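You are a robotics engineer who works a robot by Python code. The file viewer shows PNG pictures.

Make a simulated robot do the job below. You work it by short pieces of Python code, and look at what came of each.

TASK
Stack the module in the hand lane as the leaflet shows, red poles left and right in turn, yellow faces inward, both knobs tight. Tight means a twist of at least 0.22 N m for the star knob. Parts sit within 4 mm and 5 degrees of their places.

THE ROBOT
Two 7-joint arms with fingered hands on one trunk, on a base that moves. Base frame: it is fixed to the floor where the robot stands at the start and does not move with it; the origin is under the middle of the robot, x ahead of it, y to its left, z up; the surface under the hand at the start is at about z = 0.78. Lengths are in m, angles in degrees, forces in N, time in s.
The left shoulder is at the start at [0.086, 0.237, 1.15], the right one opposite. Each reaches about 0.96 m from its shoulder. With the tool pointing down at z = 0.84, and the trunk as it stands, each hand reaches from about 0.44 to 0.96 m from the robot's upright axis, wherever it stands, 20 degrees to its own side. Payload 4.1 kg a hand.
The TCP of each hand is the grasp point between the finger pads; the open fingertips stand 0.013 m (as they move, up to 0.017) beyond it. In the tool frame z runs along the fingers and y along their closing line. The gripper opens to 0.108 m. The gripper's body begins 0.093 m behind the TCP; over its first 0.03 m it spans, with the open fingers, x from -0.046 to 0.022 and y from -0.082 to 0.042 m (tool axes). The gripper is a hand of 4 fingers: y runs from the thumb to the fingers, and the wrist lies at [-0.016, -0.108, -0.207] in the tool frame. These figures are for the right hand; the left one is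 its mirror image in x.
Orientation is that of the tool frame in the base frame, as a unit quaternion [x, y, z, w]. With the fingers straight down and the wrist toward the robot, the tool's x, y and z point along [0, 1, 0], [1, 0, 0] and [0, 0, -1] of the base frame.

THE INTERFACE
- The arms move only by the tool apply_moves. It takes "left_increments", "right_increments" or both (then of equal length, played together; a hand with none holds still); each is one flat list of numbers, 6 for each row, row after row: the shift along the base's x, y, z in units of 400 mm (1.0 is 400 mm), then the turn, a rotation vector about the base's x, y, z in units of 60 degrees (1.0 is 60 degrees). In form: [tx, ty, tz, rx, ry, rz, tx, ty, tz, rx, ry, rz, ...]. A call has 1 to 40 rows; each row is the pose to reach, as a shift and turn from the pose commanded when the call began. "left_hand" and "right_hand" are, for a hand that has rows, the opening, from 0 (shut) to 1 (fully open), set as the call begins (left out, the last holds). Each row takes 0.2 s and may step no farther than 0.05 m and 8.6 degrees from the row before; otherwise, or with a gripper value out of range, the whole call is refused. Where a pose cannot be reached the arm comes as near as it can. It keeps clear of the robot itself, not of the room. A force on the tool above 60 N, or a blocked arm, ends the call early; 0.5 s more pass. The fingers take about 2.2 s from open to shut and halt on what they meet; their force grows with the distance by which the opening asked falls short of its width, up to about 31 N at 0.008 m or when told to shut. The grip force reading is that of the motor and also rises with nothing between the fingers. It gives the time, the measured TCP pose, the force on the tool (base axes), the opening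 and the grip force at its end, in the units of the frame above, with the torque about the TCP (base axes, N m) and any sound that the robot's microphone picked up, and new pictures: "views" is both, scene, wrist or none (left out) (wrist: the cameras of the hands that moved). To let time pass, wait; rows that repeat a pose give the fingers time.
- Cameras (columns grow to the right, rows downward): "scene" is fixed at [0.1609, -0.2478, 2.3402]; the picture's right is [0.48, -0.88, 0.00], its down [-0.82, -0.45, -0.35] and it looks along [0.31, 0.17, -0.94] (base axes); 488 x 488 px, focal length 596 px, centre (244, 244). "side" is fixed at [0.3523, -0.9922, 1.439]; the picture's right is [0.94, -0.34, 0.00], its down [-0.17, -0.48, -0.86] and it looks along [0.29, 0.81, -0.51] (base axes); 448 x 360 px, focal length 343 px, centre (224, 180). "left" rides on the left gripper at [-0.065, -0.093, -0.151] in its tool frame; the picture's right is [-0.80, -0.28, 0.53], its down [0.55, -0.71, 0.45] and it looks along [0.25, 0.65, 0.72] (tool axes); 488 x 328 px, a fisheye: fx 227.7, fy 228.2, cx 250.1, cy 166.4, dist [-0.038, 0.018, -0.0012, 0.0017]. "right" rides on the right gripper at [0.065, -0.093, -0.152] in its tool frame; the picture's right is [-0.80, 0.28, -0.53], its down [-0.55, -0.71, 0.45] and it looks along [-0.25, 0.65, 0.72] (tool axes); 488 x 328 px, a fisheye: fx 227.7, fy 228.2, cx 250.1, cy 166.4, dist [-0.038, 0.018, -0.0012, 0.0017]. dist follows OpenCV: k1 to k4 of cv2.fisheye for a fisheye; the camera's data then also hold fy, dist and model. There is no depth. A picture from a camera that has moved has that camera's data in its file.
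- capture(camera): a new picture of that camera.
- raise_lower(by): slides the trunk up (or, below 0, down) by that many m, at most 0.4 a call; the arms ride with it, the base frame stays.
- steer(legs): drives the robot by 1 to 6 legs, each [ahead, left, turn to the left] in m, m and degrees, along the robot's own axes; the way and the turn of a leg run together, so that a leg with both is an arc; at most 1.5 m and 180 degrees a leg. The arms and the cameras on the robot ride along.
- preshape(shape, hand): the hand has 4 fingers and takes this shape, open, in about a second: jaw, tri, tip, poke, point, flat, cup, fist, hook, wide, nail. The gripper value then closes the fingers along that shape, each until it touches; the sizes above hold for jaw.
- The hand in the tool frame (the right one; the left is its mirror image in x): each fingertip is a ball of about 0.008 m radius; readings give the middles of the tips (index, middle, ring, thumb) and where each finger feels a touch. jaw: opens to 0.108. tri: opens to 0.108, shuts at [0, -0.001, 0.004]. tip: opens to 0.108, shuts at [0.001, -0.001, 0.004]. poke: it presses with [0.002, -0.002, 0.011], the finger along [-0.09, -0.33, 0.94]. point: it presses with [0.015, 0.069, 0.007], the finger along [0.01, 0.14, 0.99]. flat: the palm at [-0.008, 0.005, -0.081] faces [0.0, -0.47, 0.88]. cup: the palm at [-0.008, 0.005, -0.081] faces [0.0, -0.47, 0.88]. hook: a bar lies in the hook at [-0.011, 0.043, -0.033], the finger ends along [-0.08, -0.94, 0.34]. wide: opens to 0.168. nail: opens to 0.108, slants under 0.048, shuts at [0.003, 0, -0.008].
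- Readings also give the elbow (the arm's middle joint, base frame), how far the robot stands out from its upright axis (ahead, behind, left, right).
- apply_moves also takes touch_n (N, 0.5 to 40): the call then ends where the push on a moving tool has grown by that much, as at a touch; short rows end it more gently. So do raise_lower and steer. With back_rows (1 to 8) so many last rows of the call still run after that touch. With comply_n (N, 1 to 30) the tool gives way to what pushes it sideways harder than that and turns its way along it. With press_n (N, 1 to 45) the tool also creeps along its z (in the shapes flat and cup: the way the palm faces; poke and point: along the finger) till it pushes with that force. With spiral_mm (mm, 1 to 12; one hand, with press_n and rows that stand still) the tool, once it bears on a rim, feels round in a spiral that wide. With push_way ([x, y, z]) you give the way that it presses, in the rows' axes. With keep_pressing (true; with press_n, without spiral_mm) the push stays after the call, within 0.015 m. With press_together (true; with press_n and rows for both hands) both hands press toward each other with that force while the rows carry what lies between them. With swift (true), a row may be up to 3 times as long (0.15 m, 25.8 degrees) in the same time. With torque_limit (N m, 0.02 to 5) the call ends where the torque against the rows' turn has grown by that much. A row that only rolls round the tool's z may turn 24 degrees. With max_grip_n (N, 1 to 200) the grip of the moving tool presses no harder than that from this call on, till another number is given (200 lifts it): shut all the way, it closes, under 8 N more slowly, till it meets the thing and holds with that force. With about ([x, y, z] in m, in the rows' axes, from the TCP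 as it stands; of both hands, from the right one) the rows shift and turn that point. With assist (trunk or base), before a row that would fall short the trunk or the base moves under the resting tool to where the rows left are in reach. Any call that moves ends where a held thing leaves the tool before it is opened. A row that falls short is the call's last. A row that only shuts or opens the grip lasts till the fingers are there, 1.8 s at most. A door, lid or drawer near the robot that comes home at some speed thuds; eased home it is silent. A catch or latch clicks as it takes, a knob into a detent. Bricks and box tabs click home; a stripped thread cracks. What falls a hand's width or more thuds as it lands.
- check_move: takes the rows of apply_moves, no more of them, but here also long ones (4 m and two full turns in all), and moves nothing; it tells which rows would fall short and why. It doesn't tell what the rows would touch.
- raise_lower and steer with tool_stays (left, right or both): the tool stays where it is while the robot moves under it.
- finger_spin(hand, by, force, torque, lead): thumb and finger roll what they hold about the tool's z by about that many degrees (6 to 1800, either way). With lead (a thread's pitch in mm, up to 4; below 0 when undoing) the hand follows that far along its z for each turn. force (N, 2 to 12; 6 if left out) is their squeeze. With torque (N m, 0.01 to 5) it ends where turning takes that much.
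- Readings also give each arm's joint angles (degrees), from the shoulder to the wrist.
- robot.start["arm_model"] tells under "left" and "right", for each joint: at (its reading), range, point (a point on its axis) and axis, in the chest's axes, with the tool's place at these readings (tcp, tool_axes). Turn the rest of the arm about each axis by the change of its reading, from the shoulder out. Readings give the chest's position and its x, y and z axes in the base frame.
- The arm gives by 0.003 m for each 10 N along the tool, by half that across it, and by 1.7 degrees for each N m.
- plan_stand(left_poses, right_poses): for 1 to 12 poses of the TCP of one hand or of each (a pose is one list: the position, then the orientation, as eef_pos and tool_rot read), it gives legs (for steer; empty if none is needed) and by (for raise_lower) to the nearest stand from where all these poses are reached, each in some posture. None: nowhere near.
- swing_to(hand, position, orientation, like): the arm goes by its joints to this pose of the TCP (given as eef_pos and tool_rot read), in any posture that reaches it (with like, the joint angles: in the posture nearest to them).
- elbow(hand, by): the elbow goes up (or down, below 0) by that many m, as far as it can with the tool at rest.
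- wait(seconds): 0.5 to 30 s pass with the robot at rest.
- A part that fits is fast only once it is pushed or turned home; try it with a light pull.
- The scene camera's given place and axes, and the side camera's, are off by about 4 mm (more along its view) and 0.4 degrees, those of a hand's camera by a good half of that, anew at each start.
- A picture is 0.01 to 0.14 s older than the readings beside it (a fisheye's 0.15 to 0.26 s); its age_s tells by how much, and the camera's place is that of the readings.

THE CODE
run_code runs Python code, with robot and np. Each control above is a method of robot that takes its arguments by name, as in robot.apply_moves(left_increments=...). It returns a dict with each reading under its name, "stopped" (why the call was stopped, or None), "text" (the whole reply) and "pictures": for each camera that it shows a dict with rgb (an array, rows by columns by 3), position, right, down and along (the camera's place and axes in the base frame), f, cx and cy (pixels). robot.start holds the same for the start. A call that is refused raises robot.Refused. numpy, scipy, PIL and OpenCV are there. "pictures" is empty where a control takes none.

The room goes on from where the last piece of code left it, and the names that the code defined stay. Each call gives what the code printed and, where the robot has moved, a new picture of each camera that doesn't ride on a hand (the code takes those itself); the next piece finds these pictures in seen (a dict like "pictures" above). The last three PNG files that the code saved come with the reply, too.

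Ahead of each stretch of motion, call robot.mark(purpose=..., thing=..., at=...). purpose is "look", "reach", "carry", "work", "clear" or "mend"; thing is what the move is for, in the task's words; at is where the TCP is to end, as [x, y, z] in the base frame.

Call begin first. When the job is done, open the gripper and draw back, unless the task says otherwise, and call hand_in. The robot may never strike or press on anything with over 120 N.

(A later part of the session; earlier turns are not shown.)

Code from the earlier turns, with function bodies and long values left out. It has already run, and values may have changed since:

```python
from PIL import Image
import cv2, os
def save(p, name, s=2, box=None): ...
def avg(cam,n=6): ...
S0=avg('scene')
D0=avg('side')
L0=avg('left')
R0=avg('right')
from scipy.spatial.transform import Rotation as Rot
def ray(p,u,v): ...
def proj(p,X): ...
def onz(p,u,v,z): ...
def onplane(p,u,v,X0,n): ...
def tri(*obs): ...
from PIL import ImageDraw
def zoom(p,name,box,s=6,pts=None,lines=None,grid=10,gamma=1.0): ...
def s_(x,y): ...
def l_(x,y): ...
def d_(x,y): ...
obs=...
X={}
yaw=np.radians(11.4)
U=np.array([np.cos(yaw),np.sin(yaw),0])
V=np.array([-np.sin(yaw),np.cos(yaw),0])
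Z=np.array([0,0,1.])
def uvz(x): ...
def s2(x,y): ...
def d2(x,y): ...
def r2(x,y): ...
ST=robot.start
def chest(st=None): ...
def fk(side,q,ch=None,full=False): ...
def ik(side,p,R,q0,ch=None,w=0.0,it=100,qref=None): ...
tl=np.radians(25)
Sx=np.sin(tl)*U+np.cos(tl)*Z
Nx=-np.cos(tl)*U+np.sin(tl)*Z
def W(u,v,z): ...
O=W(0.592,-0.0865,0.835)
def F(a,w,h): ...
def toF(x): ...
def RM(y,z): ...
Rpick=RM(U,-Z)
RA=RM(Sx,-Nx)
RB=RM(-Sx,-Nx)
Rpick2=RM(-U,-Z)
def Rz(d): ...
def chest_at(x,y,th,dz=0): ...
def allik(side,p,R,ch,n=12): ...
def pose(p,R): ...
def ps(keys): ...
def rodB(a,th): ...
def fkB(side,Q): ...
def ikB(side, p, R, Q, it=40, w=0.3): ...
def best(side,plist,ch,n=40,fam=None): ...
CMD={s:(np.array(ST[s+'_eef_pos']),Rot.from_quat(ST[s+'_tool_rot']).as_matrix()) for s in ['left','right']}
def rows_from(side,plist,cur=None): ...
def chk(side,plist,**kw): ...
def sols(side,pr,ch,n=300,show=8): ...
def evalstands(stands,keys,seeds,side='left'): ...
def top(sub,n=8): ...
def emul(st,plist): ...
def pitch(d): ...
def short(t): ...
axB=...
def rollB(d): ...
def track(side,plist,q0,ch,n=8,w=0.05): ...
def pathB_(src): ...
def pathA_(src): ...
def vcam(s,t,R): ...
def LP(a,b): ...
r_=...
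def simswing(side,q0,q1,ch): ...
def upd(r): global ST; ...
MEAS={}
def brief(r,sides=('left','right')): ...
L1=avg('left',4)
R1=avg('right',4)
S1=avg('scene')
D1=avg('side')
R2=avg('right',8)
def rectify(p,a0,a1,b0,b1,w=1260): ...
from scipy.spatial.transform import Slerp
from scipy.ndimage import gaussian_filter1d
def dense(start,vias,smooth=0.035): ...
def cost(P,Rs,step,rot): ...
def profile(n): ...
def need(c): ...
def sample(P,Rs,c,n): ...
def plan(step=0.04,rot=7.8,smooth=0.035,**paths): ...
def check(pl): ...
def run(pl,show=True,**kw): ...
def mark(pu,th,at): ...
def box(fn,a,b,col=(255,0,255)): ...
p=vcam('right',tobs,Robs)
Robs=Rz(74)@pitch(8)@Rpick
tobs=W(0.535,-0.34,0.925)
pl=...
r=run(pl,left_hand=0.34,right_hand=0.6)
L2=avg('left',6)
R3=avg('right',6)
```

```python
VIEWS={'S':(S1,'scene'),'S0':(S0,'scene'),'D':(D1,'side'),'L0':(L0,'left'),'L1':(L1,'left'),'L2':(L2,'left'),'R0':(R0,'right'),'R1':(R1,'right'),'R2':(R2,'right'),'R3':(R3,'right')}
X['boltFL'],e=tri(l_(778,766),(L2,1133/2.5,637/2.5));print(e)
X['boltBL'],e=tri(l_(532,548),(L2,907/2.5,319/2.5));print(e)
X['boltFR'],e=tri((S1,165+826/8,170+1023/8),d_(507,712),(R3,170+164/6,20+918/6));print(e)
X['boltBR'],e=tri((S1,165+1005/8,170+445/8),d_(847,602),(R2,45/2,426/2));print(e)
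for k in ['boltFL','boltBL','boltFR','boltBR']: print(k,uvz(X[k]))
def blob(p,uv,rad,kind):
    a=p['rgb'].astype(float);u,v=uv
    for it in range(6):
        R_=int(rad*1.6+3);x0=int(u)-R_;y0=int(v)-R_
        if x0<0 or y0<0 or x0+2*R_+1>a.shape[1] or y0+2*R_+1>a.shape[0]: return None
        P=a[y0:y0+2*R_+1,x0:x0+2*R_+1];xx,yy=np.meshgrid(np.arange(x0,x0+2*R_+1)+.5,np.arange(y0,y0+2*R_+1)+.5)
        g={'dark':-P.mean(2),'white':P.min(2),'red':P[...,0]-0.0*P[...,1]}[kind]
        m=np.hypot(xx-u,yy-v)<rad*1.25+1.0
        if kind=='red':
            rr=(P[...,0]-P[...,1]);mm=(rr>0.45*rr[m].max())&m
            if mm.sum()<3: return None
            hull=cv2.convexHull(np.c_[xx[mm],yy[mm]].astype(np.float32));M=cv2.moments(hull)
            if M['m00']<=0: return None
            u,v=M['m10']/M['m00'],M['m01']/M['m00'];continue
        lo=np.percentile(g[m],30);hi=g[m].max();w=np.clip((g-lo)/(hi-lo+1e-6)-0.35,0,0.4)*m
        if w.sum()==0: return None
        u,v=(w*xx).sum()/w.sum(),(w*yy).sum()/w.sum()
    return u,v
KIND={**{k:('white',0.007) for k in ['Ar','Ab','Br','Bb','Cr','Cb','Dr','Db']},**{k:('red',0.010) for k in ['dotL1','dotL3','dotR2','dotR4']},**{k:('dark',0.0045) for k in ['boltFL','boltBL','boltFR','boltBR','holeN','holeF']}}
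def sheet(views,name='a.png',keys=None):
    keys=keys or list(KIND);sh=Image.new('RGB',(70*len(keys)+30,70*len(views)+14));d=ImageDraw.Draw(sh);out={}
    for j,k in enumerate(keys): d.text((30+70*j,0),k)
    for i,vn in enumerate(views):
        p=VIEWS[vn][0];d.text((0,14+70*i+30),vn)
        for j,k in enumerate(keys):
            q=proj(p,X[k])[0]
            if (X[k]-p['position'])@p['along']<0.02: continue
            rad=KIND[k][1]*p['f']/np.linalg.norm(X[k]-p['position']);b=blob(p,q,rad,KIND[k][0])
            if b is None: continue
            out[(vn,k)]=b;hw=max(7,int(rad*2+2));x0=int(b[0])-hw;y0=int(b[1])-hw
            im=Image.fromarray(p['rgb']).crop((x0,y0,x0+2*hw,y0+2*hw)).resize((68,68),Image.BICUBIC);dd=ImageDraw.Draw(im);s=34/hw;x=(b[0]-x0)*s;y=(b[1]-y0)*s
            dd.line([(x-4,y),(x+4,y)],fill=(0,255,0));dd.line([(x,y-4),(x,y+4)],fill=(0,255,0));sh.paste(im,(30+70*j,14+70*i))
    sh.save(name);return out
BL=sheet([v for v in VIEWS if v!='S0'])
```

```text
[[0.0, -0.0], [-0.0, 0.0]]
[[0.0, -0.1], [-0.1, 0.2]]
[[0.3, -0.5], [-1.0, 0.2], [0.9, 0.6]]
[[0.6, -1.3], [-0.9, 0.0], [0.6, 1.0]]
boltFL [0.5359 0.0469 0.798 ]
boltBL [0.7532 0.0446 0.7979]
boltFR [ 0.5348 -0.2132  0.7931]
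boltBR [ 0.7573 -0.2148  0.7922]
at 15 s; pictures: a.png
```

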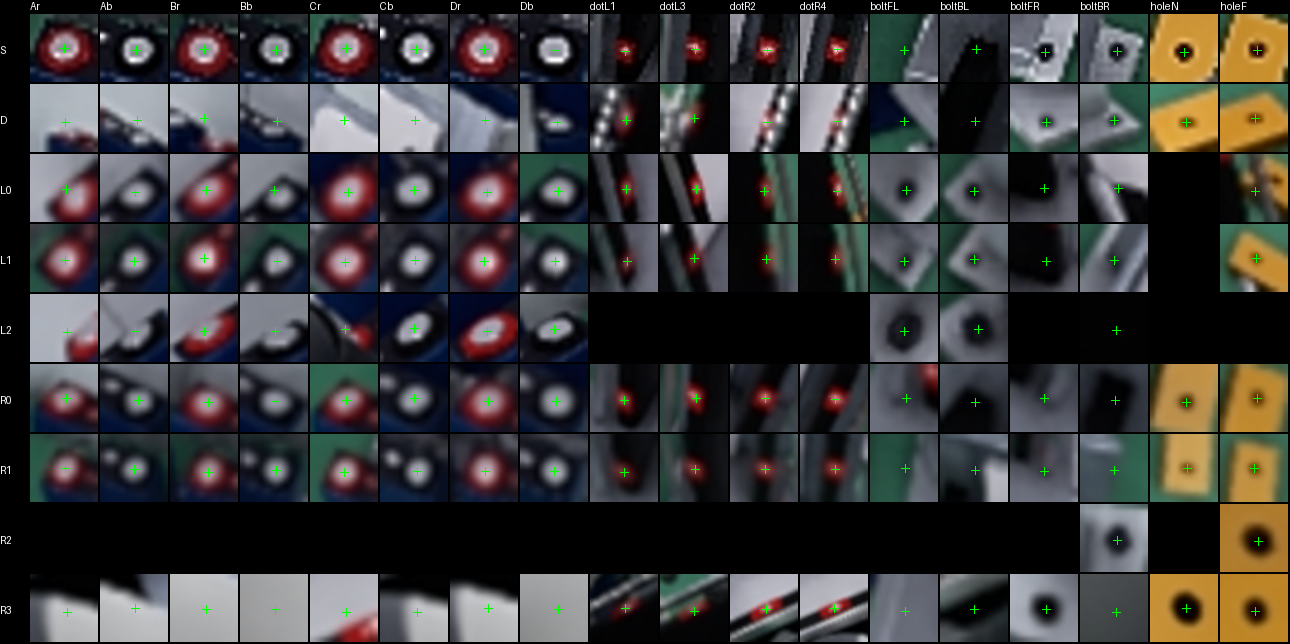

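```python
from scipy.optimize import least_squares
T8=['Ar','Ab','Br','Bb','Cr','Cb','Dr','Db'];D4=['dotL1','dotL3','dotR2','dotR4']
good={'S':T8+D4+['boltFR','boltBR','holeN','holeF'],'D':['Db','boltFR','boltBR','holeN','holeF','dotL1'],
'L0':['Ab','Br','Cr','Cb','Dr','Db']+D4+['boltFL','boltBL'],'L1':T8+D4+['boltFL','boltBL','holeF'],'L2':['Cb','Dr','Db','boltFL','boltBL'],
'R0':T8+D4+['holeN','holeF'],'R1':T8+D4+['holeN','holeF'],'R2':['boltBR','holeF'],'R3':['boltFR','holeN','holeF']}
OB=[(v,k,*BL[(v,k)],0.25 if k not in D4 else 0.4) for v in good for k in good[v]]
def add(v,k,uv,sd=0.6): OB.append((v,k,uv[0],uv[1],sd))
l2=lambda x,y:(215+x/6,165+y/6); r3=lambda x,y:(170+x/6,20+y/6); s1=lambda x,y:(165+x/8,170+y/8)
for k,xy in {'dotL1':(443,331),'dotL3':(662,221),'dotR2':(590,567),'dotR4':(917,416),'rodLtop':(897,78),'rodRtop':(1160,362),'floorFL':(305,250),'floorFR':(208,702),'whiteTL':(1015,230),'whiteTR':(1160,412),'whiteBL':(436,490),'rodLbot':(357,340),'rodRbot':(314,738),'gLin':(850,135),'gRin':(1026,365),'backTR':(1312,590)}.items(): add('R3',k,r3(*xy))
for k,xy in {'rodLtop':(204,262),'rodRtop':(881,456),'whiteTL':(402,184),'whiteTR':(783,277),'whiteBL':(346,678),'whiteBR':(685,776),'floorFL':(82,806),'floorFR':(812,1023),'rodLbot':(171,742),'rodRbot':(778,927),'backTR':(1003,300)}.items(): add('S',k,s1(*xy))
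for k in ['rodLtop','rodRtop','floorFL','floorFR','whiteTL','whiteTR','whiteBL','whiteBR','rodLbot','rodRbot']:
    for p,u,v in obs[k]:
        vn=[n for n in ['L0','R0'] if VIEWS[n][0] is p] or (['D'] if p is D0 else [])
        if vn: add(vn[0],k,(u,v),0.8)
add('L2','rodLbot',(1200/2.5,560/2.5),1.5)
for k,xy in {'E2fr':(755,88),'E2nr':(800,158),'E1fr':(912,342),'E1nr':(955,428),'E1fl':(82,760),'E1nl':(108,832),'S3R':(1088,680)}.items(): add('L2',k,l2(*xy),0.4)
for k,xy in {'E2fl':(331,858),'E2nl':(354,879),'E2fr':(541,659),'E2nr':(559,679),'E1fl':(386,925),'E1nl':(409,949),'E1fr':(605,720),'E1nr':(624,741),'S3R':(680,794),'S3L':(453,1013),'S2L':(509,1087),'S2R':(745,863),'S1L':(568,1163),'S1R':(811,935)}.items(): add('L0',k,l_(*xy)[1:],0.5)
for k,xy in {'E2fl':(80,443),'E2nl':(63,467),'E2fr':(274,557),'E2nr':(259,584),'E1fl':(27,516),'E1fr':(229,636),'E1nr':(215,664)}.items(): add('R0',k,r_(*xy)[1:],0.6)
for k,xy in {'E2fl':(211,549),'E2nl':(201,571),'E2fr':(466,623),'E2nr':(456,645),'E1fl':(176,629),'E1nl':(166,652),'E1fr':(434,701),'E1nr':(424,723),'S3L':(137,718),'S3R':(402,793),'S2L':(102,798),'S2R':(368,877),'S1L':(67,883),'S1R':(335,961)}.items(): add('S',k,s_(*xy)[1:],0.6)
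CAMS=['scene','side','left','right'];CAL={c:np.zeros(6) for c in CAMS}
def adj(p,x):
    M=np.stack([p['right'],p['down'],p['along']],1);q=dict(p);q['position']=p['position']+M@x[:3];M=M@Rot.from_rotvec(x[3:]).as_matrix()
    q['right'],q['down'],q['along']=M.T;return q
def cal(p,cam): return adj(p,CAL[cam])
def BA(verbose=True):
    global VC
    cnt={}
    for o in OB: cnt[o[1]]=cnt.get(o[1],0)+1
    ob=[o for o in OB if cnt[o[1]]>=2];ks=sorted({o[1] for o in ob});hv=[v for v in VIEWS if VIEWS[v][1] in('left','right') and any(o[0]==v for o in ob)]
    X0=np.array([tri(*[(VIEWS[o[0]][0],o[2],o[3]) for o in ob if o[1]==k])[0] for k in ks])
    by={v:[o for o in ob if o[0]==v] for v in VIEWS};by={v:o for v,o in by.items() if o}
    idx={v:[ks.index(o[1]) for o in by[v]] for v in by};uv={v:np.array([o[2:4] for o in by[v]]) for v in by};sd={v:np.array([o[4] for o in by[v]])[:,None] for v in by}
    pri=np.r_[np.tile([.003,.003,.006,.006,.006,.006],2),np.tile([.0016]*3+[.004]*3,2),np.tile([.0004]*3+[.0008]*3,len(hv))]
    def views(x):
        out={}
        for v in by:
            c=CAMS.index(VIEWS[v][1]);d=x[6*c:6*c+6].copy()
            if v in hv: i=24+6*hv.index(v);d+=x[i:i+6]
            out[v]=adj(VIEWS[v][0],d)
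        return out
    def f(x):
        vs=views(x);Xs=x[len(pri):].reshape(-1,3)
        return np.concatenate([((proj(vs[v],Xs[idx[v]])-uv[v])/sd[v]).ravel() for v in by]+[x[:len(pri)]/pri])
    s=least_squares(f,np.r_[np.zeros(len(pri)),X0.ravel()],loss='soft_l1',f_scale=1.5,x_scale=0.001)
    for i,c in enumerate(CAMS): CAL[c]=s.x[6*i:6*i+6]
    Xs=s.x[len(pri):].reshape(-1,3);VC=views(s.x)
    cov=np.linalg.inv(s.jac.T@s.jac);sdv=np.sqrt(np.diag(cov))[len(pri):].reshape(-1,3)
    for k,x in zip(ks,Xs): X[k]=x
    if verbose:
        for c in CAMS: print(c,(CAL[c][:3]*1000).round(1),np.degrees(CAL[c][3:]).round(2))
        for v in by:
            e=proj(VC[v],Xs[idx[v]])-uv[v];print(v,'rms',np.sqrt((e**2).mean()).round(2),[(o[1],x.round(1).tolist()) for o,x in zip(by[v],e) if np.abs(x).max()>2.5*o[4]])
        for k,x,s_d in zip(ks,Xs,sdv): print(k,uvz(x),toF(x),(s_d*1000).round(1))
BA()
```

```text
Traceback (most recent call last):
  File "code25", line 19, in <module>
    for k,xy in {'E2fl':(80,443),'E2nl':(63,467),'E2fr':(274,557),'E2nr':(259,584),'E1fl':(27,516),'E1fr':(229,636),'E1nr':(215,664)}.items(): add('R0',k,r_(*xy)[1:],0.6)
                                                                                                                                                          ~~^^^^^
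TypeError: 'tuple' object is not callable
at 15 s; pictures: none, as the robot has not moved
```

```python
def r_(x,y): return (R0,x/5,50+y/5)
for k,xy in {'E2fl':(80,443),'E2nl':(63,467),'E2fr':(274,557),'E2nr':(259,584),'E1fl':(27,516),'E1fr':(229,636),'E1nr':(215,664)}.items(): add('R0',k,r_(*xy)[1:],0.6)
for k,xy in {'E2fl':(211,549),'E2nl':(201,571),'E2fr':(466,623),'E2nr':(456,645),'E1fl':(176,629),'E1nl':(166,652),'E1fr':(434,701),'E1nr':(424,723),'S3L':(137,718),'S3R':(402,793),'S2L':(102,798),'S2R':(368,877),'S1L':(67,883),'S1R':(335,961)}.items(): add('S',k,s_(*xy)[1:],0.6)
CAMS=['scene','side','left','right'];CAL={c:np.zeros(6) for c in CAMS}
def adj(p,x):
    M=np.stack([p['right'],p['down'],p['along']],1);q=dict(p);q['position']=p['position']+M@x[:3];M=M@Rot.from_rotvec(x[3:]).as_matrix()
    q['right'],q['down'],q['along']=M.T;return q
def cal(p,cam): return adj(p,CAL[cam])
def BA(verbose=True,show=None):
    global VC
    cnt={}
    for o in OB: cnt[o[1]]=cnt.get(o[1],0)+1
    ob=[o for o in OB if cnt[o[1]]>=2];ks=sorted({o[1] for o in ob});hv=[v for v in VIEWS if VIEWS[v][1] in('left','right') and any(o[0]==v for o in ob)]
    X0=np.array([tri(*[(VIEWS[o[0]][0],o[2],o[3]) for o in ob if o[1]==k])[0] for k in ks])
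    by={v:[o for o in ob if o[0]==v] for v in VIEWS};by={v:o for v,o in by.items() if o}
    idx={v:[ks.index(o[1]) for o in by[v]] for v in by};uv={v:np.array([o[2:4] for o in by[v]]) for v in by};sd={v:np.array([o[4] for o in by[v]])[:,None] for v in by}
    pri=np.r_[np.tile([.003,.003,.006,.006,.006,.006],2),np.tile([.0016]*3+[.004]*3,2),np.tile([.0004]*3+[.0008]*3,len(hv))]
    def views(x):
        out={}
        for v in by:
            c=CAMS.index(VIEWS[v][1]);d=x[6*c:6*c+6].copy()
            if v in hv: i=24+6*hv.index(v);d+=x[i:i+6]
            out[v]=adj(VIEWS[v][0],d)
        return out
    def f(x):
        vs=views(x);Xs=x[len(pri):].reshape(-1,3)
        return np.concatenate([((proj(vs[v],Xs[idx[v]])-uv[v])/sd[v]).ravel() for v in by]+[x[:len(pri)]/pri])
    s=least_squares(f,np.r_[np.zeros(len(pri)),X0.ravel()],loss='soft_l1',f_scale=1.5,x_scale=0.001,max_nfev=30)
    for i,c in enumerate(CAMS): CAL[c]=s.x[6*i:6*i+6]
    Xs=s.x[len(pri):].reshape(-1,3);VC=views(s.x)
    cov=np.linalg.inv(s.jac.T@s.jac);sdv=np.sqrt(np.diag(cov))[len(pri):].reshape(-1,3)
    for k,x in zip(ks,Xs): X[k]=x
    if verbose:
        for c in CAMS: print(c,(CAL[c][:3]*1000).round(1),np.degrees(CAL[c][3:]).round(2))
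        for v in by:
            e=proj(VC[v],Xs[idx[v]])-uv[v];print(v,'rms',np.sqrt((e**2).mean()).round(2),[(o[1],x.round(1).tolist()) for o,x in zip(by[v],e) if np.abs(x).max()>2.5*o[4]])
        for k,x,s_d in zip(ks,Xs,sdv):
            if show is None or any(k.startswith(t) for t in show): print(k,uvz(x),toF(x),(s_d*1000).round(1))
BA()
```

```text
scene [-1.4  2.2 -8.8] [0.12 0.14 0.06]
side [1.3 0.6 0.5] [ 0.   -0.25 -0.21]
left [ 2.4 -3.  -1.4] [ 0.09  0.13 -0.06]
right [0.4 2.  0.3] [ 0.05 -0.04 -0.06]
S rms 0.3 []
D rms 0.32 []
L0 rms 0.38 []
L1 rms 0.14 []
L2 rms 0.15 []
R0 rms 0.31 []
R1 rms 0.19 []
R2 rms 0.1 []
R3 rms 0.31 []
Ab [0.9664 0.1463 0.8903] [-0.3159  0.2328  0.2084] [1.6 1.3 2. ]
Ar [0.9685 0.2549 0.8874] [-0.3191  0.3414  0.2066] [1.9 1.6 2.5]
Bb [ 0.9649 -0.0257  0.8897] [-0.3148  0.0608  0.2072] [1.6 1.2 2.3]
Br [0.9658 0.0823 0.8901] [-0.3155  0.1688  0.2079] [1.5 1.2 1.9]
Cb [0.8724 0.1472 0.8897] [-0.231   0.2337  0.1681] [1.4 1.1 1.6]
Cr [0.8729 0.2547 0.8905] [-0.2311  0.3412  0.169 ] [1.6 1.3 2. ]
Db [ 0.8705 -0.0249  0.8902] [-0.2291  0.0616  0.1677] [1.1 1.  1.6]
Dr [0.8714 0.0832 0.89  ] [-0.23    0.1697  0.168 ] [1.3 1.1 1.6]
E1fl [0.6137 0.2651 0.8876] [0.0026 0.3516 0.0569] [1.4 1.5 2.3]
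E1fr [0.6131 0.1175 0.8859] [0.0024 0.204  0.0551] [1.4 1.  3.3]
E1nl [0.5997 0.2647 0.8868] [0.0149 0.3512 0.0502] [1.4 2.  2.9]
E1nr [0.599  0.1182 0.8848] [0.0147 0.2047 0.0481] [1.3 1.  3.3]
E2fl [0.663  0.2657 0.8828] [-0.0441  0.3522  0.0733] [1.9 1.7 3.7]
E2fr [0.6612 0.1172 0.886 ] [-0.0412  0.2037  0.0754] [1.6 1.  2.8]
E2nl [0.6452 0.2633 0.8869] [-0.0263  0.3498  0.0695] [1.8 1.7 3.7]
E2nr [0.6471 0.1174 0.8853] [-0.0287  0.2039  0.0689] [1.5 1.  3. ]
S1L [0.4637 0.2678 0.8806] [ 0.1355  0.3543 -0.0129] [1.5 1.5 5. ]
S1R [0.4616 0.1195 0.8851] [ 0.1393  0.206  -0.0097] [1.4 1.4 3.9]
S2L [0.512  0.2675 0.8833] [0.0929 0.354  0.0099] [1.6 1.6 5.6]
S2R [0.5103 0.119  0.884 ] [0.0947 0.2055 0.0099] [1.4 1.3 3.8]
S3L [0.5585 0.2664 0.8851] [0.0516 0.3529 0.0312] [1.8 1.7 6.2]
S3R [0.5578 0.1184 0.8859] [0.0525 0.2049 0.0317] [1.2 1.  3.3]
backTR [ 0.6971 -0.2135  1.0391] [-0.009  -0.127   0.2294] [1.4 1.5 1.7]
boltBL [0.7556 0.0379 0.7947] [-0.1653  0.1244  0.0326] [1.7 1.1 2.7]
boltBR [ 0.7538 -0.2174  0.7948] [-0.1636 -0.1309  0.032 ] [1.  1.2 2. ]
boltFL [0.536  0.0406 0.7955] [ 0.034   0.1271 -0.0594] [1.1 1.5 3.8]
boltFR [ 0.534  -0.2155  0.7937] [ 0.0351 -0.129  -0.0619] [0.7 1.  1.8]
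dotL1 [ 0.5632 -0.0028  0.8791] [0.0448 0.0837 0.0278] [1.  0.9 1.7]
dotL3 [ 0.5979 -0.0031  0.9555] [0.0456 0.0834 0.1118] [1.  0.9 1.7]
dotR2 [ 0.5793 -0.1729  0.9179] [ 0.0465 -0.0864  0.0698] [0.8 0.8 1.6]
dotR4 [ 0.6135 -0.1726  0.9952] [ 0.0482 -0.0861  0.1543] [0.8 0.8 1.5]
floorFL [0.5129 0.0354 0.8651] [ 0.0844  0.1219 -0.0062] [1.3 1.4 2. ]
floorFR [ 0.5114 -0.2129  0.8652] [ 0.0858 -0.1264 -0.0067] [0.9 1.5 2. ]
holeF [ 0.6389 -0.4103  0.794 ] [-0.0599 -0.3238 -0.0173] [0.6 0.6 1.7]
holeN [ 0.4287 -0.3971  0.7939] [ 0.1307 -0.3106 -0.1062] [0.6 0.6 1.8]
rodLbot [0.5468 0.0167 0.8516] [ 0.048   0.1032 -0.004 ] [1.2 1.2 1.9]
rodLtop [0.6355 0.0175 1.0471] [0.0502 0.104  0.2106] [1.2 1.3 1.7]
rodRbot [ 0.5449 -0.1932  0.8514] [ 0.0496 -0.1067 -0.0051] [1.  1.2 1.9]
rodRtop [ 0.6339 -0.1923  1.0469] [ 0.0515 -0.1058  0.2097] [1.  1.2 1.6]
whiteBL [ 0.5901 -0.0293  0.8364] [0.0023 0.0572 0.0005] [1.3 1.7 2.2]
whiteBR [ 0.59   -0.1491  0.8405] [ 0.0042 -0.0626  0.0042] [1.7 1.4 4.1]
whiteTL [ 0.6836 -0.0281  1.0347] [0.0014 0.0584 0.2197] [1.3 1.4 1.7]
whiteTR [ 0.6846 -0.146   1.0347] [ 0.0005 -0.0595  0.2201] [1.2 1.4 1.7]
at 15 s; pictures: none, as the robot has not moved
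```

```python
def setframe(yawd,tld,Onew=None):
    global U,V,Sx,Nx,O,Rpick,RA,RB,Rpick2,axB,tl,yaw
    yaw=np.radians(yawd);tl=np.radians(tld)
    U=np.array([np.cos(yaw),np.sin(yaw),0]);V=np.array([-np.sin(yaw),np.cos(yaw),0])
    Sx=np.sin(tl)*U+np.cos(tl)*Z; Nx=-np.cos(tl)*U+np.sin(tl)*Z
    if Onew is not None: O=Onew
    Rpick=RM(U,-Z); RA=RM(Sx,-Nx); RB=RM(-Sx,-Nx); Rpick2=RM(-U,-Z)
    axB=-Z-Nx;axB/=np.linalg.norm(axB)
setframe(10.9,24.7)
fk_=['dotL1','dotR2','dotL3','dotR4','rodLtop','rodLbot','rodRtop','rodRbot','floorFL','floorFR','whiteTL','whiteTR','whiteBL','whiteBR']
d=np.array([np.mean([toF(X[k])[0] for k in ['whiteTL','whiteTR','whiteBL']]),np.mean([toF(X[k])[1] for k in fk_]),np.mean([toF(X[k])[2] for k in ['floorFL','floorFR','rodLbot','rodRbot']])])
O=F(*d);print(O,uvz(O))
for k in fk_: print(k,toF(X[k]))
for k in T8+['E1fl','E1fr','E1nl','E1nr','E2fl','E2fr','E2nl','E2nr','S1L','S1R','S2L','S2R','S3L','S3R']: print(k,uvz(X[k]))
def fixlines():
    L=box(F,(-0.01,-0.125,-0.01),(0.084,0.125,0),(0,255,255))+box(F,(-0.01,-0.06,0),(0,0.06,0.222),(255,255,0))
    for s in (-1,1): L+=box(F,(-0.01,s*0.079,0),(0.044,s*0.091,0.192),(0,255,0))+[(F(0.0485,s*0.105,0),F(0.0485,s*0.105,0.215),(255,0,255))]
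    return L
zoom(VC['R3'],'a.png',(170,20,400,215),6,gamma=0.7,lines=fixlines())
LL=fixlines()
for u in (0.6075,0.6555): LL+=box(W,(u-0.007,0.1125,0.788),(u+0.007,0.2605,0.8855))
for u in (0.8725,0.9665):
    for v in (0.0215,0.1935): LL+=box(W,(u-0.02,v-0.074,0.788),(u+0.02,v+0.074,0.885))
tips=MEAS['left'][0]+np.array(ST['left_fingertips'])@MEAS['left'][1].T
zoom(VC['L2'],'b.png',(170,0,488,328),4,gamma=0.7,lines=LL,pts=tips)
```

```text
[0.5949 0.0302 0.8307] [ 0.5899 -0.0829  0.8307]
dotL1 [0.0445 0.085  0.0329]
dotR2 [ 0.0447 -0.085   0.0755]
dotL3 [0.0449 0.085  0.1168]
dotR4 [ 0.0459 -0.0844  0.16  ]
rodLtop [0.0492 0.1059 0.2156]
rodLbot [0.048  0.1043 0.001 ]
rodRtop [ 0.0488 -0.1039  0.2155]
rodRbot [ 0.048  -0.1055  0.0007]
floorFL [ 0.0846  0.1227 -0.0011]
floorFR [ 0.0841 -0.1255 -0.0006]
whiteTL [-0.0001  0.0607  0.2246]
whiteTR [-0.0019 -0.0571  0.2254]
whiteBL [0.002  0.0588 0.0054]
whiteBR [ 0.0029 -0.0611  0.0095]
Ar [0.9662 0.2634 0.8874]
Ab [0.9651 0.1548 0.8903]
Br [0.9651 0.0908 0.8901]
Bb [ 0.9651 -0.0173  0.8897]
Cr [0.8706 0.2623 0.8905]
Cb [0.871  0.1548 0.8897]
Dr [0.8707 0.0908 0.89  ]
Db [ 0.8707 -0.0173  0.8902]
E1fl [0.6114 0.2705 0.8876]
E1fr [0.612  0.1228 0.8859]
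E1nl [0.5974 0.2699 0.8868]
E1nr [0.598  0.1234 0.8848]
E2fl [0.6606 0.2715 0.8828]
E2fr [0.6601 0.123  0.886 ]
E2nl [0.6429 0.2689 0.8869]
E2nr [0.6461 0.123  0.8853]
S1L [0.4614 0.2718 0.8806]
S1R [0.4606 0.1236 0.8851]
S2L [0.5096 0.2719 0.8833]
S2R [0.5093 0.1234 0.884 ]
S3L [0.5561 0.2713 0.8851]
S3R [0.5568 0.1232 0.8859]
at 15 s; pictures: a.png, b.png
```

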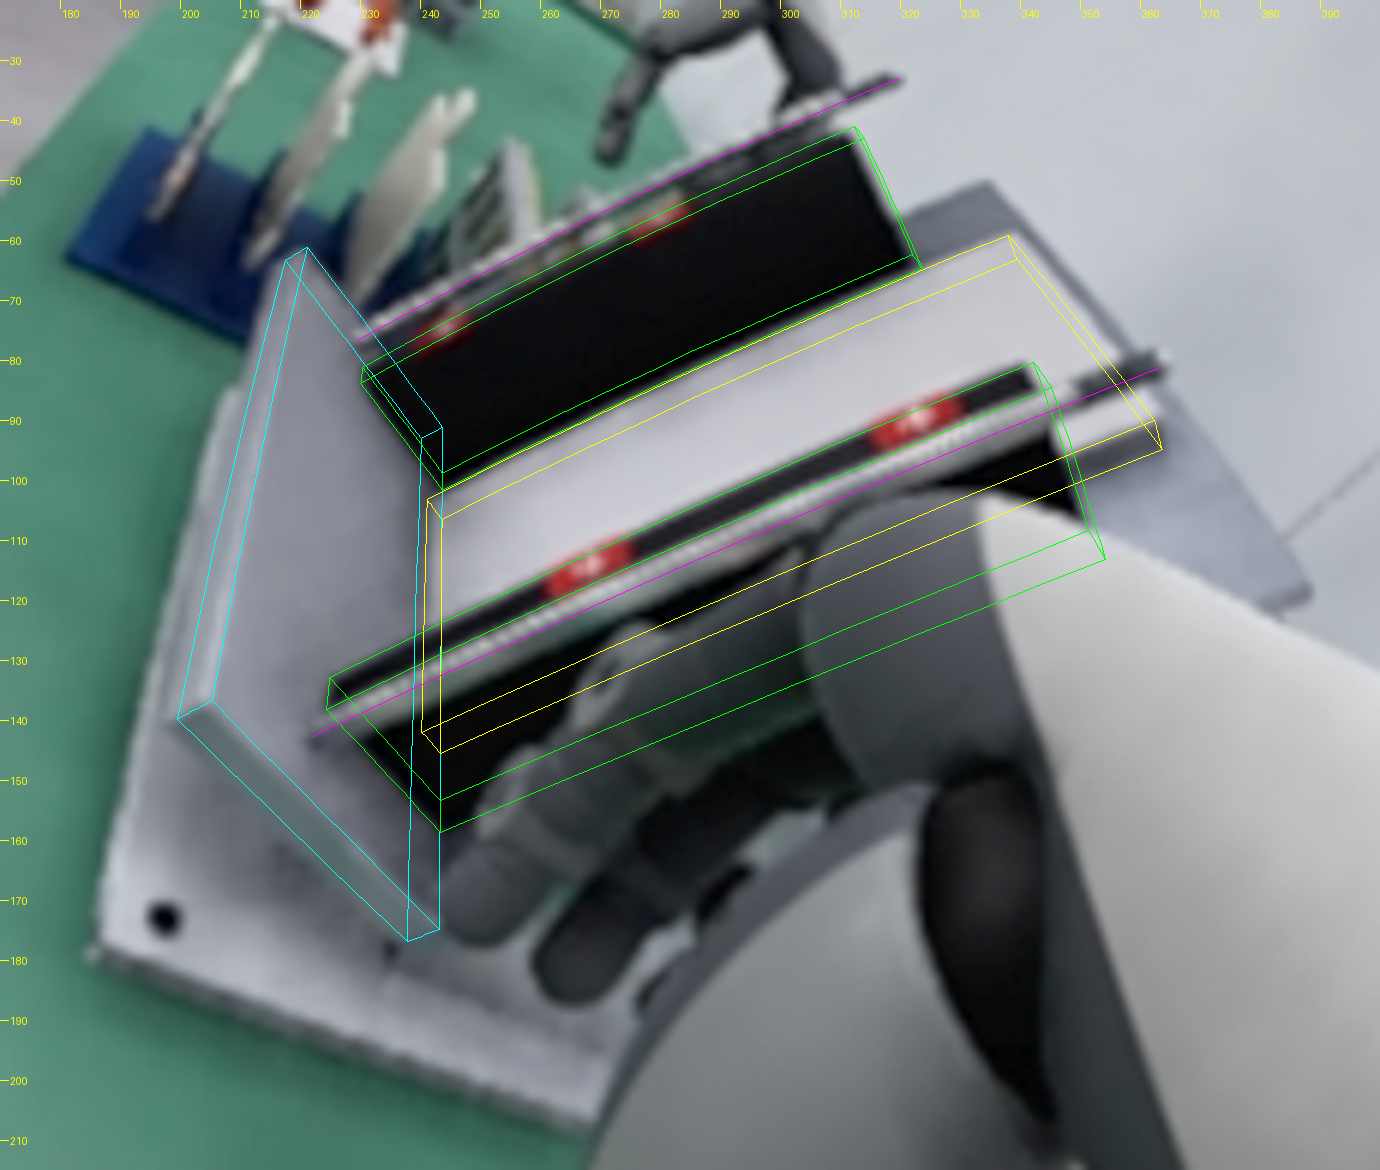

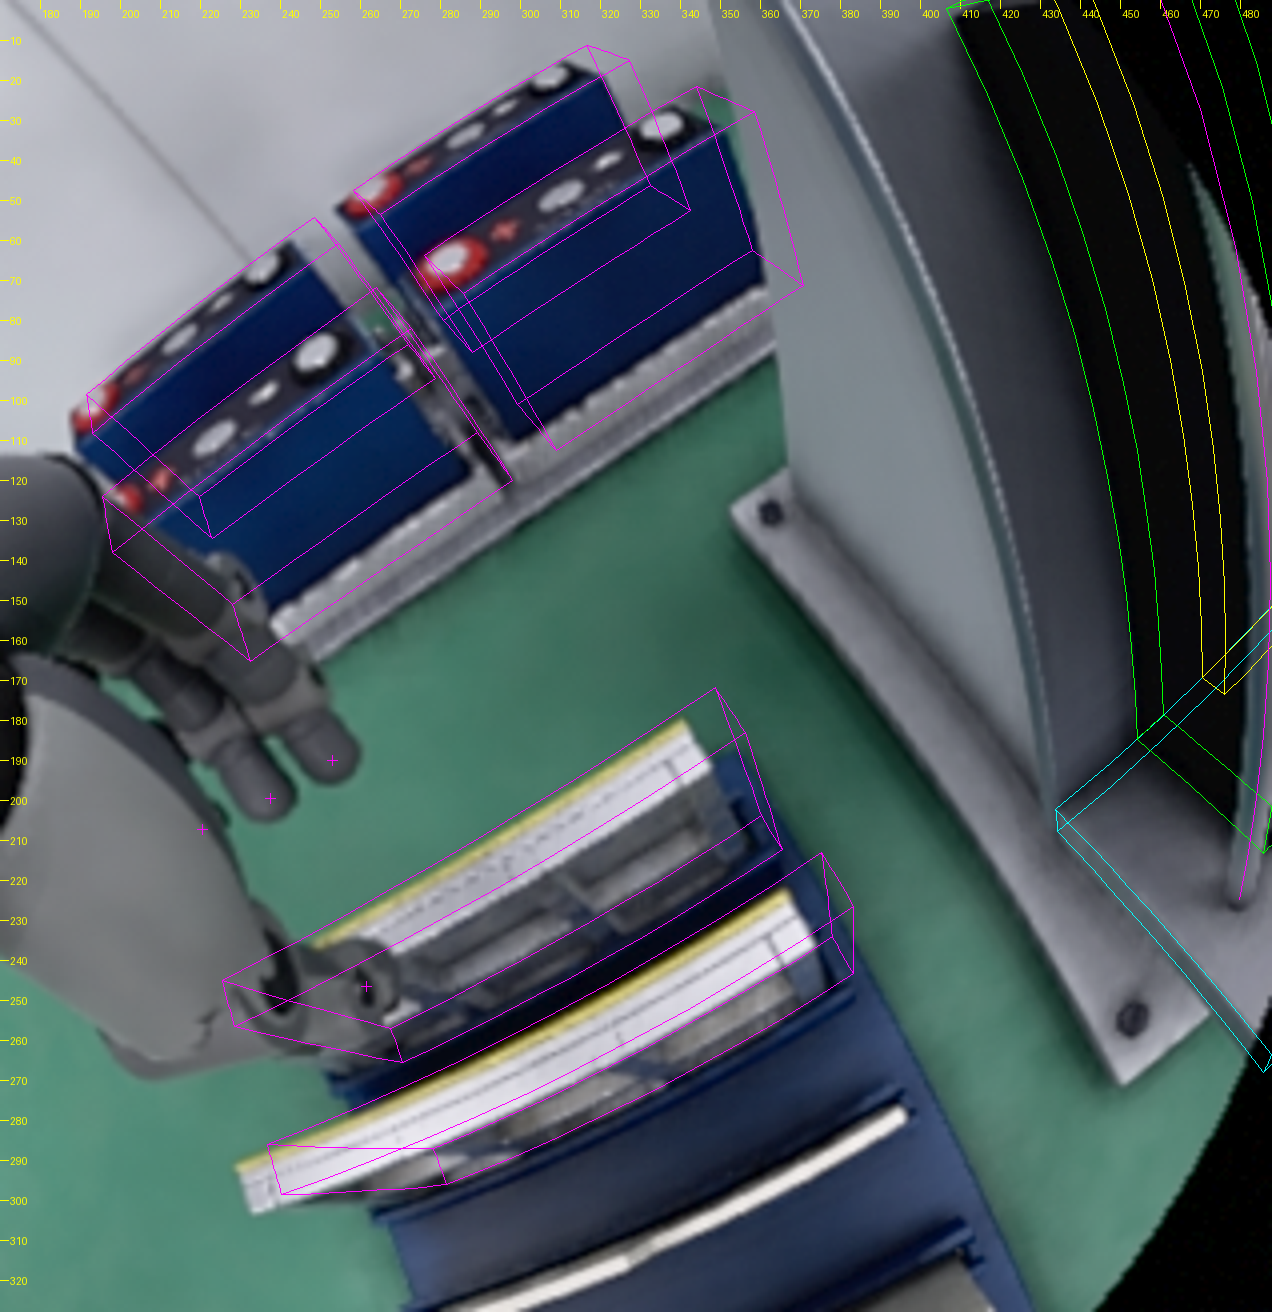

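```python
def sync():
    for s in MEAS: CMD[s]=MEAS[s]
_run=run
def run(pl,show=True,**kw):
    r=_run(pl,show,**kw);sync();return r
def grip(side,val,n=1,**kw):
    r=upd(robot.apply_moves(**{side+'_increments':[0.0]*6*n,side+'_hand':val},**kw));sync();brief(r,[side]);print('  tips',r[side+'_fingertips']);return r
sync()
tE=W(0.6535,0.196,0.8825)
mark('reach','first end plate',tE)
r=run(plan(left=[(W(0.6535,0.196,0.91),Rpick),(tE,Rpick)],step=0.02,smooth=0.005))
L3=cal(avg('left',4),'left')
LL=[]
for u in (0.6047,0.653): LL+=box(W,(u-0.007,0.123,0.788),(u+0.007,0.271,0.8855))
tipsW=lambda s: MEAS[s][0]+np.array(ST[s+'_fingertips'])@MEAS[s][1].T
zoom(L3,'a.png',(170,110,420,328),5,gamma=0.7,lines=LL,pts=tipsW('left'))
```

```text
t 15.8 stopped None base [0.0745, 0.0692, -10.0] chest [0.0794, 0.07, 1.397]
  left uvz [0.6541 0.1965 0.8831] F [-0.0364  0.2793  0.0744] force [0.8, -0.2, 0.6] tq [0.02, -0.03, 0.02] w 0.0369 gf 0.0 q [4.3, 52.7, -48.7, 116.8, -2.2, -69.7, 84.6]
  extra {"left joints allow a turn about the tool's z of": [350.0, -100.0]}
  err left [0.5 0.6 0.6] [-0.04 -0.41 -0.44]
at 16 s; pictures: scene, side, a.png
```

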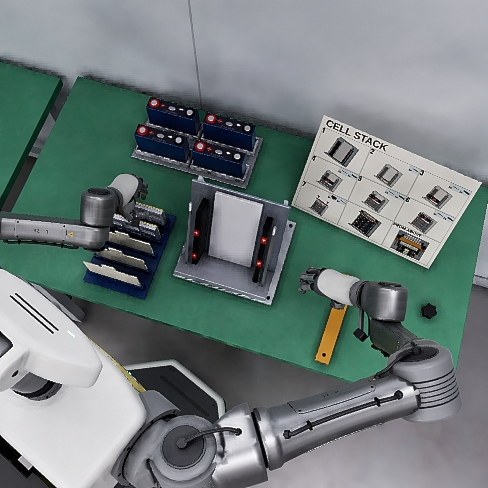

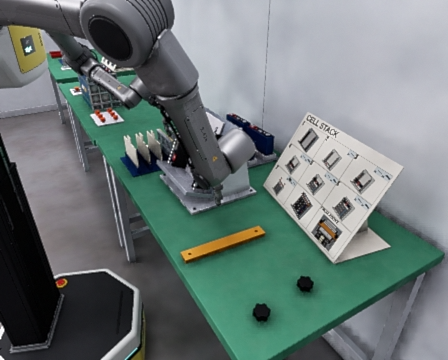

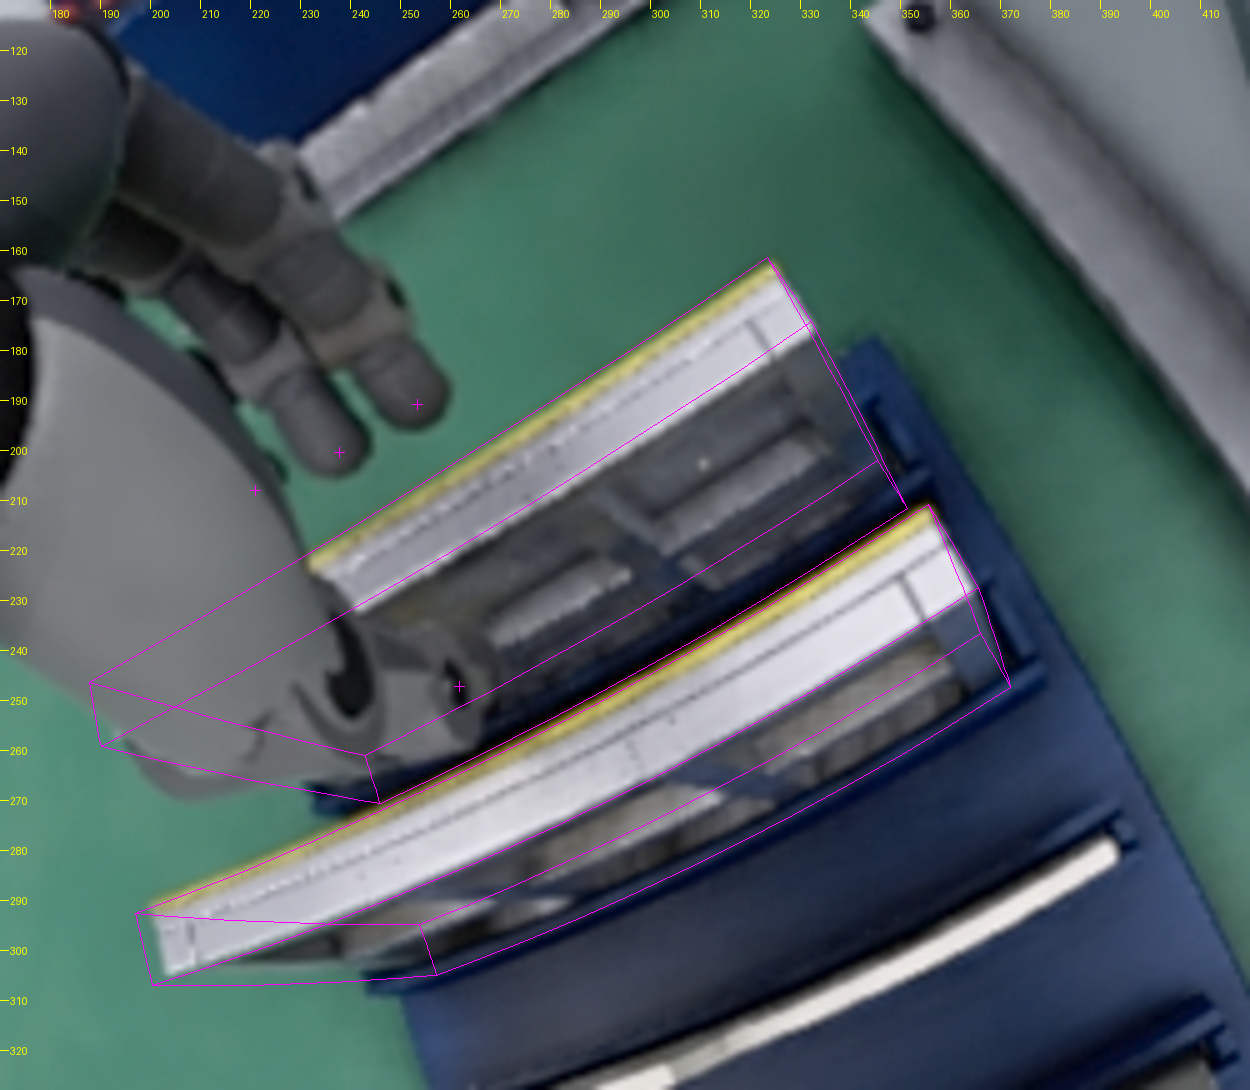

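```python
def blend(s,target,k=0.4):
    p,R=target;pm,Rm=MEAS[s]
    CMD[s]=(p+k*(pm-p),Rot.from_rotvec(k*Rot.from_matrix(Rm@R.T).as_rotvec()).as_matrix()@R)
def run(pl,show=True,k=0.4,**kw):
    r=_run(pl,show,**kw)
    for s in pl:
        if not(r['stopped'] or kw.get('press_n') or kw.get('comply_n')): blend(s,pl[s][-1],k)
    return r
def grip(side,val,n=1,**kw):
    r=upd(robot.apply_moves(**{side+'_increments':[0.0]*6*n,side+'_hand':val},**kw));brief(r,[side]);print('  tips',r[side+'_fingertips']);return r
blend('left',(tE,Rpick),0.5)
def uncal(p,cam):
    x=CAL[cam];M=np.stack([p['right'],p['down'],p['along']],1)@Rot.from_rotvec(-x[3:]).as_matrix();q=dict(p);q['position']=p['position']-M@x[:3];q['right'],q['down'],q['along']=M.T;return q
VIEWS['L3']=(uncal(L3,'left'),'left')
for k,xy in {'E2fr':(772,260),'E2nr':(816,328),'E1fr':(929,505),'E1nr':(977,590),'E1fl':(149,905),'E1nl':(167,977),'S3R':(1117,850)}.items(): add('L3',k,(170+xy[0]/5,110+xy[1]/5),0.4)
b=sheet(['L3'],keys=['Cb','Dr','Db','boltFL','boltBL'])
for (v,k),uv in b.items():
    if k in('boltFL','boltBL','Dr'): add(v,k,uv,0.3)
BA(show=['E','S','Dr','bolt','rod'])
```

```text
scene [-1.2  2.4 -9.7] [0.12 0.14 0.07]
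side [1.3 0.7 0.1] [-0.01 -0.24 -0.19]
left [ 1.3 -3.  -1.4] [ 0.05  0.16 -0.06]
right [0.3 2.2 0.5] [ 0.05 -0.05 -0.04]
S rms 0.32 []
D rms 0.32 []
L0 rms 0.39 [('E1nl', [-1.5, -0.4])]
L1 rms 0.14 []
L2 rms 0.31 []
R0 rms 0.32 []
R1 rms 0.18 []
R2 rms 0.1 []
R3 rms 0.31 []
L3 rms 0.31 []
Dr [0.871  0.0909 0.8896] [-0.2308  0.1738  0.171 ] [1.3 1.1 1.6]
E1fl [0.6127 0.2721 0.8839] [0.0016 0.355  0.0579] [1.4 1.5 2.1]
E1fr [0.6124 0.1235 0.8841] [0.0019 0.2064 0.0579] [1.4 1.  3. ]
E1nl [0.5984 0.2718 0.8837] [0.0144 0.3547 0.0517] [1.4 1.8 2.4]
E1nr [0.5982 0.124  0.8833] [0.0144 0.2068 0.0513] [1.3 1.  3.1]
E2fl [0.6612 0.2724 0.8815] [-0.0435  0.3553  0.076 ] [1.9 1.7 3.7]
E2fr [0.6607 0.1235 0.8846] [-0.0418  0.2064  0.0786] [1.5 1.  2.4]
E2nl [0.6433 0.2699 0.8856] [-0.0256  0.3527  0.0723] [1.8 1.7 3.7]
E2nr [0.6467 0.1236 0.8834] [-0.0296  0.2065  0.0716] [1.5 1.  2.6]
S1L [0.4613 0.2728 0.8798] [ 0.1374  0.3556 -0.0091] [1.5 1.5 5. ]
S1R [0.4605 0.1241 0.8845] [ 0.1401  0.207  -0.0052] [1.4 1.4 4. ]
S2L [0.5097 0.2729 0.8822] [0.0944 0.3557 0.0133] [1.6 1.6 5.6]
S2R [0.5093 0.124  0.8833] [0.0952 0.2068 0.0141] [1.4 1.3 3.9]
S3L [0.5564 0.2722 0.8837] [0.0526 0.3551 0.0342] [1.8 1.7 6.3]
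S3R [0.5568 0.1242 0.8858] [0.0531 0.207  0.0363] [1.1 1.  3.2]
boltBL [0.7556 0.0446 0.7937] [-0.166   0.1275  0.0356] [1.6 1.  2.3]
boltBR [ 0.7559 -0.2108  0.7944] [-0.166  -0.1279  0.0364] [1.  1.2 2.1]
boltFL [0.5357 0.0449 0.7916] [ 0.0329  0.1278 -0.0582] [1.1 1.6 4.2]
boltFR [ 0.5359 -0.2107  0.7933] [ 0.0334 -0.1278 -0.0565] [0.7 1.  1.8]
rodLbot [0.5468 0.0218 0.8511] [0.0477 0.1047 0.0005] [1.2 1.2 1.9]
rodLtop [0.6356 0.0233 1.0468] [0.0488 0.1062 0.2154] [1.2 1.3 1.7]
rodRbot [ 0.5466 -0.1883  0.851 ] [ 0.0478 -0.1054  0.0004] [1.  1.2 1.9]
rodRtop [ 0.6357 -0.1868  1.0466] [ 0.0486 -0.1039  0.2153] [1.  1.2 1.6]
at 16 s; pictures: a.png
```

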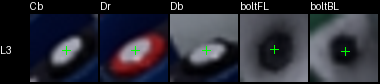

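```python
tE=W(0.6545,0.1968,0.880)
r=run({'left':[(tE,Rpick)]*5},left_hand=0.0)
print(r['left_fingertips']);print(r['text'])
```

```text
t 17.3 stopped None base [0.0745, 0.0692, -10.0] chest [0.0794, 0.0698, 1.397]
  left uvz [0.6547 0.1986 0.8811] F [-0.0378  0.2815  0.0729] force [-0.3, 0.2, 1.4] tq [0.03, -0.02, -0.02] w 0.0092 gf 22.5 q [4.3, 52.5, -48.7, 116.5, -1.8, -69.8, 84.5]
  extra {'left_mean force': [0.2, -0.16, 0.15], 'left_touch': [[-0.0081, 0.0021, 0.0055], [0.0098, 0.002, 0.005], [0.0264, 0.0019, 0.0013], [0.0011, -0.0121, 0.003]], 'right_mean force': [0.04, -0.2, -0.01], "left joints allow a turn about the tool's z of": [350.0, -100.0]}
  err left [-0.2  1.8  1.1] [ 0.    0.   -0.03]
[[-0.0093, 0.0093, 0.0041], [0.01, 0.008, 0.0047], [0.0276, 0.0084, 0.0008], [0.0008, -0.0191, 0.003]]
time_s: 17.3
left_eef_pos: [0.6053, 0.3188, 0.8811]
left_tool_rot: [0.637, 0.771, 0.0, 0.0]
left_ft_force: [-0.3, 0.2, 1.4]
left_mean force: [0.2, -0.16, 0.15]
left_ft_torque: [0.03, -0.02, -0.02]
left_gripper_width: 0.0092
left_grip_force: 22.5
left_shape: jaw
left_fingertips: [[-0.0093, 0.0093, 0.0041], [0.01, 0.008, 0.0047], [0.0276, 0.0084, 0.0008], [0.0008, -0.0191, 0.003]]
left_touch: [[-0.0081, 0.0021, 0.0055], [0.0098, 0.002, 0.005], [0.0264, 0.0019, 0.0013], [0.0011, -0.0121, 0.003]]
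left_joint angles: [4.3, 52.5, -48.7, 116.5, -1.8, -69.8, 84.5]
left_elbow: [0.2809, 0.5702, 1.1477]
right_eef_pos: [0.5913, -0.2269, 0.9244]
right_tool_rot: [0.042, 0.997, 0.071, 0.004]
right_ft_force: [-0.1, -0.2, 0.6]
right_mean force: [0.04, -0.2, -0.01]
right_ft_torque: [0.04, -0.03, 0.0]
right_gripper_width: 0.0645
right_grip_force: 0.1
right_shape: jaw
right_fingertips: [[0.0092, 0.0397, 0.0047], [-0.0099, 0.04, 0.0046], [-0.0265, 0.0408, -0.0002], [-0.0041, -0.0405, 0.0033]]
right_joint angles: [77.8, 51.5, -134.0, 85.8, 19.4, 34.0, 36.1]
right_elbow: [0.3997, -0.4425, 1.3876]
left joints allow a turn about the tool's z of: [350.0, -100.0]
trunk travel left (down, up): [-0.905, 0.035]
robot x, y, heading: [0.0745, 0.0692, -10.0]
stands out: [0.641, 0.289, 0.611, 0.53]
chest position: [0.0794, 0.0698, 1.397]
chest axes: [[0.9852, -0.1715, -0.0034], [0.1715, 0.9852, -0.0002], [0.0034, -0.0004, 1.0]]
at 17 s; pictures: scene, side
```

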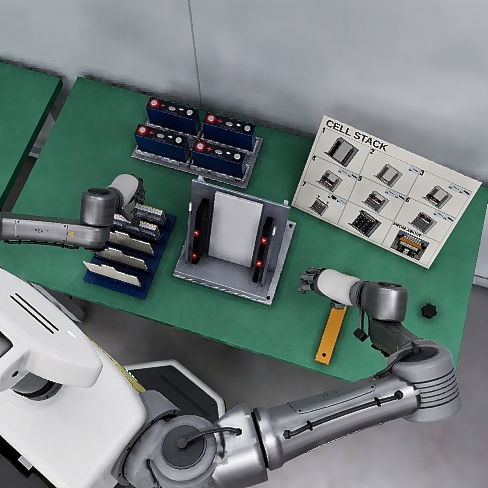

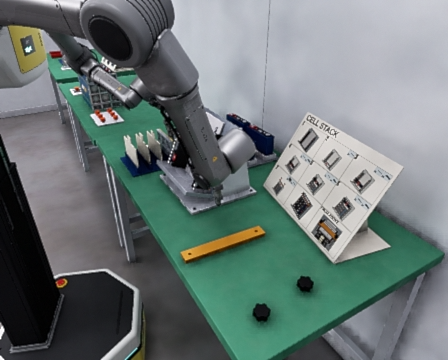

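```python
mark('carry','first end plate',F(0.094,0,0.007))
r=run(plan(left=[(W(0.654,0.198,1.005),Rpick)],step=0.03))
print(r['left_fingertips'],r.get('left_touch'))
L4=cal(avg('left',4),'left');R4=cal(avg('right',4),'right')
def TL(s): return lambda x,y,z: MEAS[s][0]+MEAS[s][1]@np.array([x,y,z])
LL=box(TL('left'),(-0.074,-0.012,-0.003),(0.074,0.002,0.094))
zoom(L4,'a.png',(170,110,420,328),5,gamma=0.7,lines=LL);zoom(R4,'b.png',(220,0,340,80),8,gamma=0.7,lines=LL)
zoom(cal(avg('side',3),'side'),'c.png',(110,50,230,170),7,lines=LL)
```

```text
t 18.8 stopped None base [0.0744, 0.0691, -10.0] chest [0.0798, 0.07, 1.3968]
  left uvz [0.654  0.1962 1.0062] F [0.0151 0.2791 0.1863] force [-0.3, -0.6, -3.1] tq [-0.01, 0.01, 0.01] w 0.0049 gf 31.1 q [8.8, 60.6, -42.7, 134.4, 10.4, -84.5, 83.1]
  extra {'left_touch': [[-0.0094, 0.0034, 0.0044], [0.0097, 0.0031, 0.0039], [0.0275, 0.0029, 0.0008], [-0.0001, -0.0102, 0.0035]], "left joints allow a turn about the tool's z of": [280.0, -70.0]}
  err left [ 0.3 -1.8  1.2] [ 0.    0.   -0.03]
[[-0.0074, 0.0085, 0.0056], [0.0105, 0.008, 0.0042], [0.0277, 0.0063, 0.0012], [0.0, -0.0155, 0.0021]] [[-0.0094, 0.0034, 0.0044], [0.0097, 0.0031, 0.0039], [0.0275, 0.0029, 0.0008], [-0.0001, -0.0102, 0.0035]]
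at 19 s; pictures: scene, side, a.png, b.png, c.png
```

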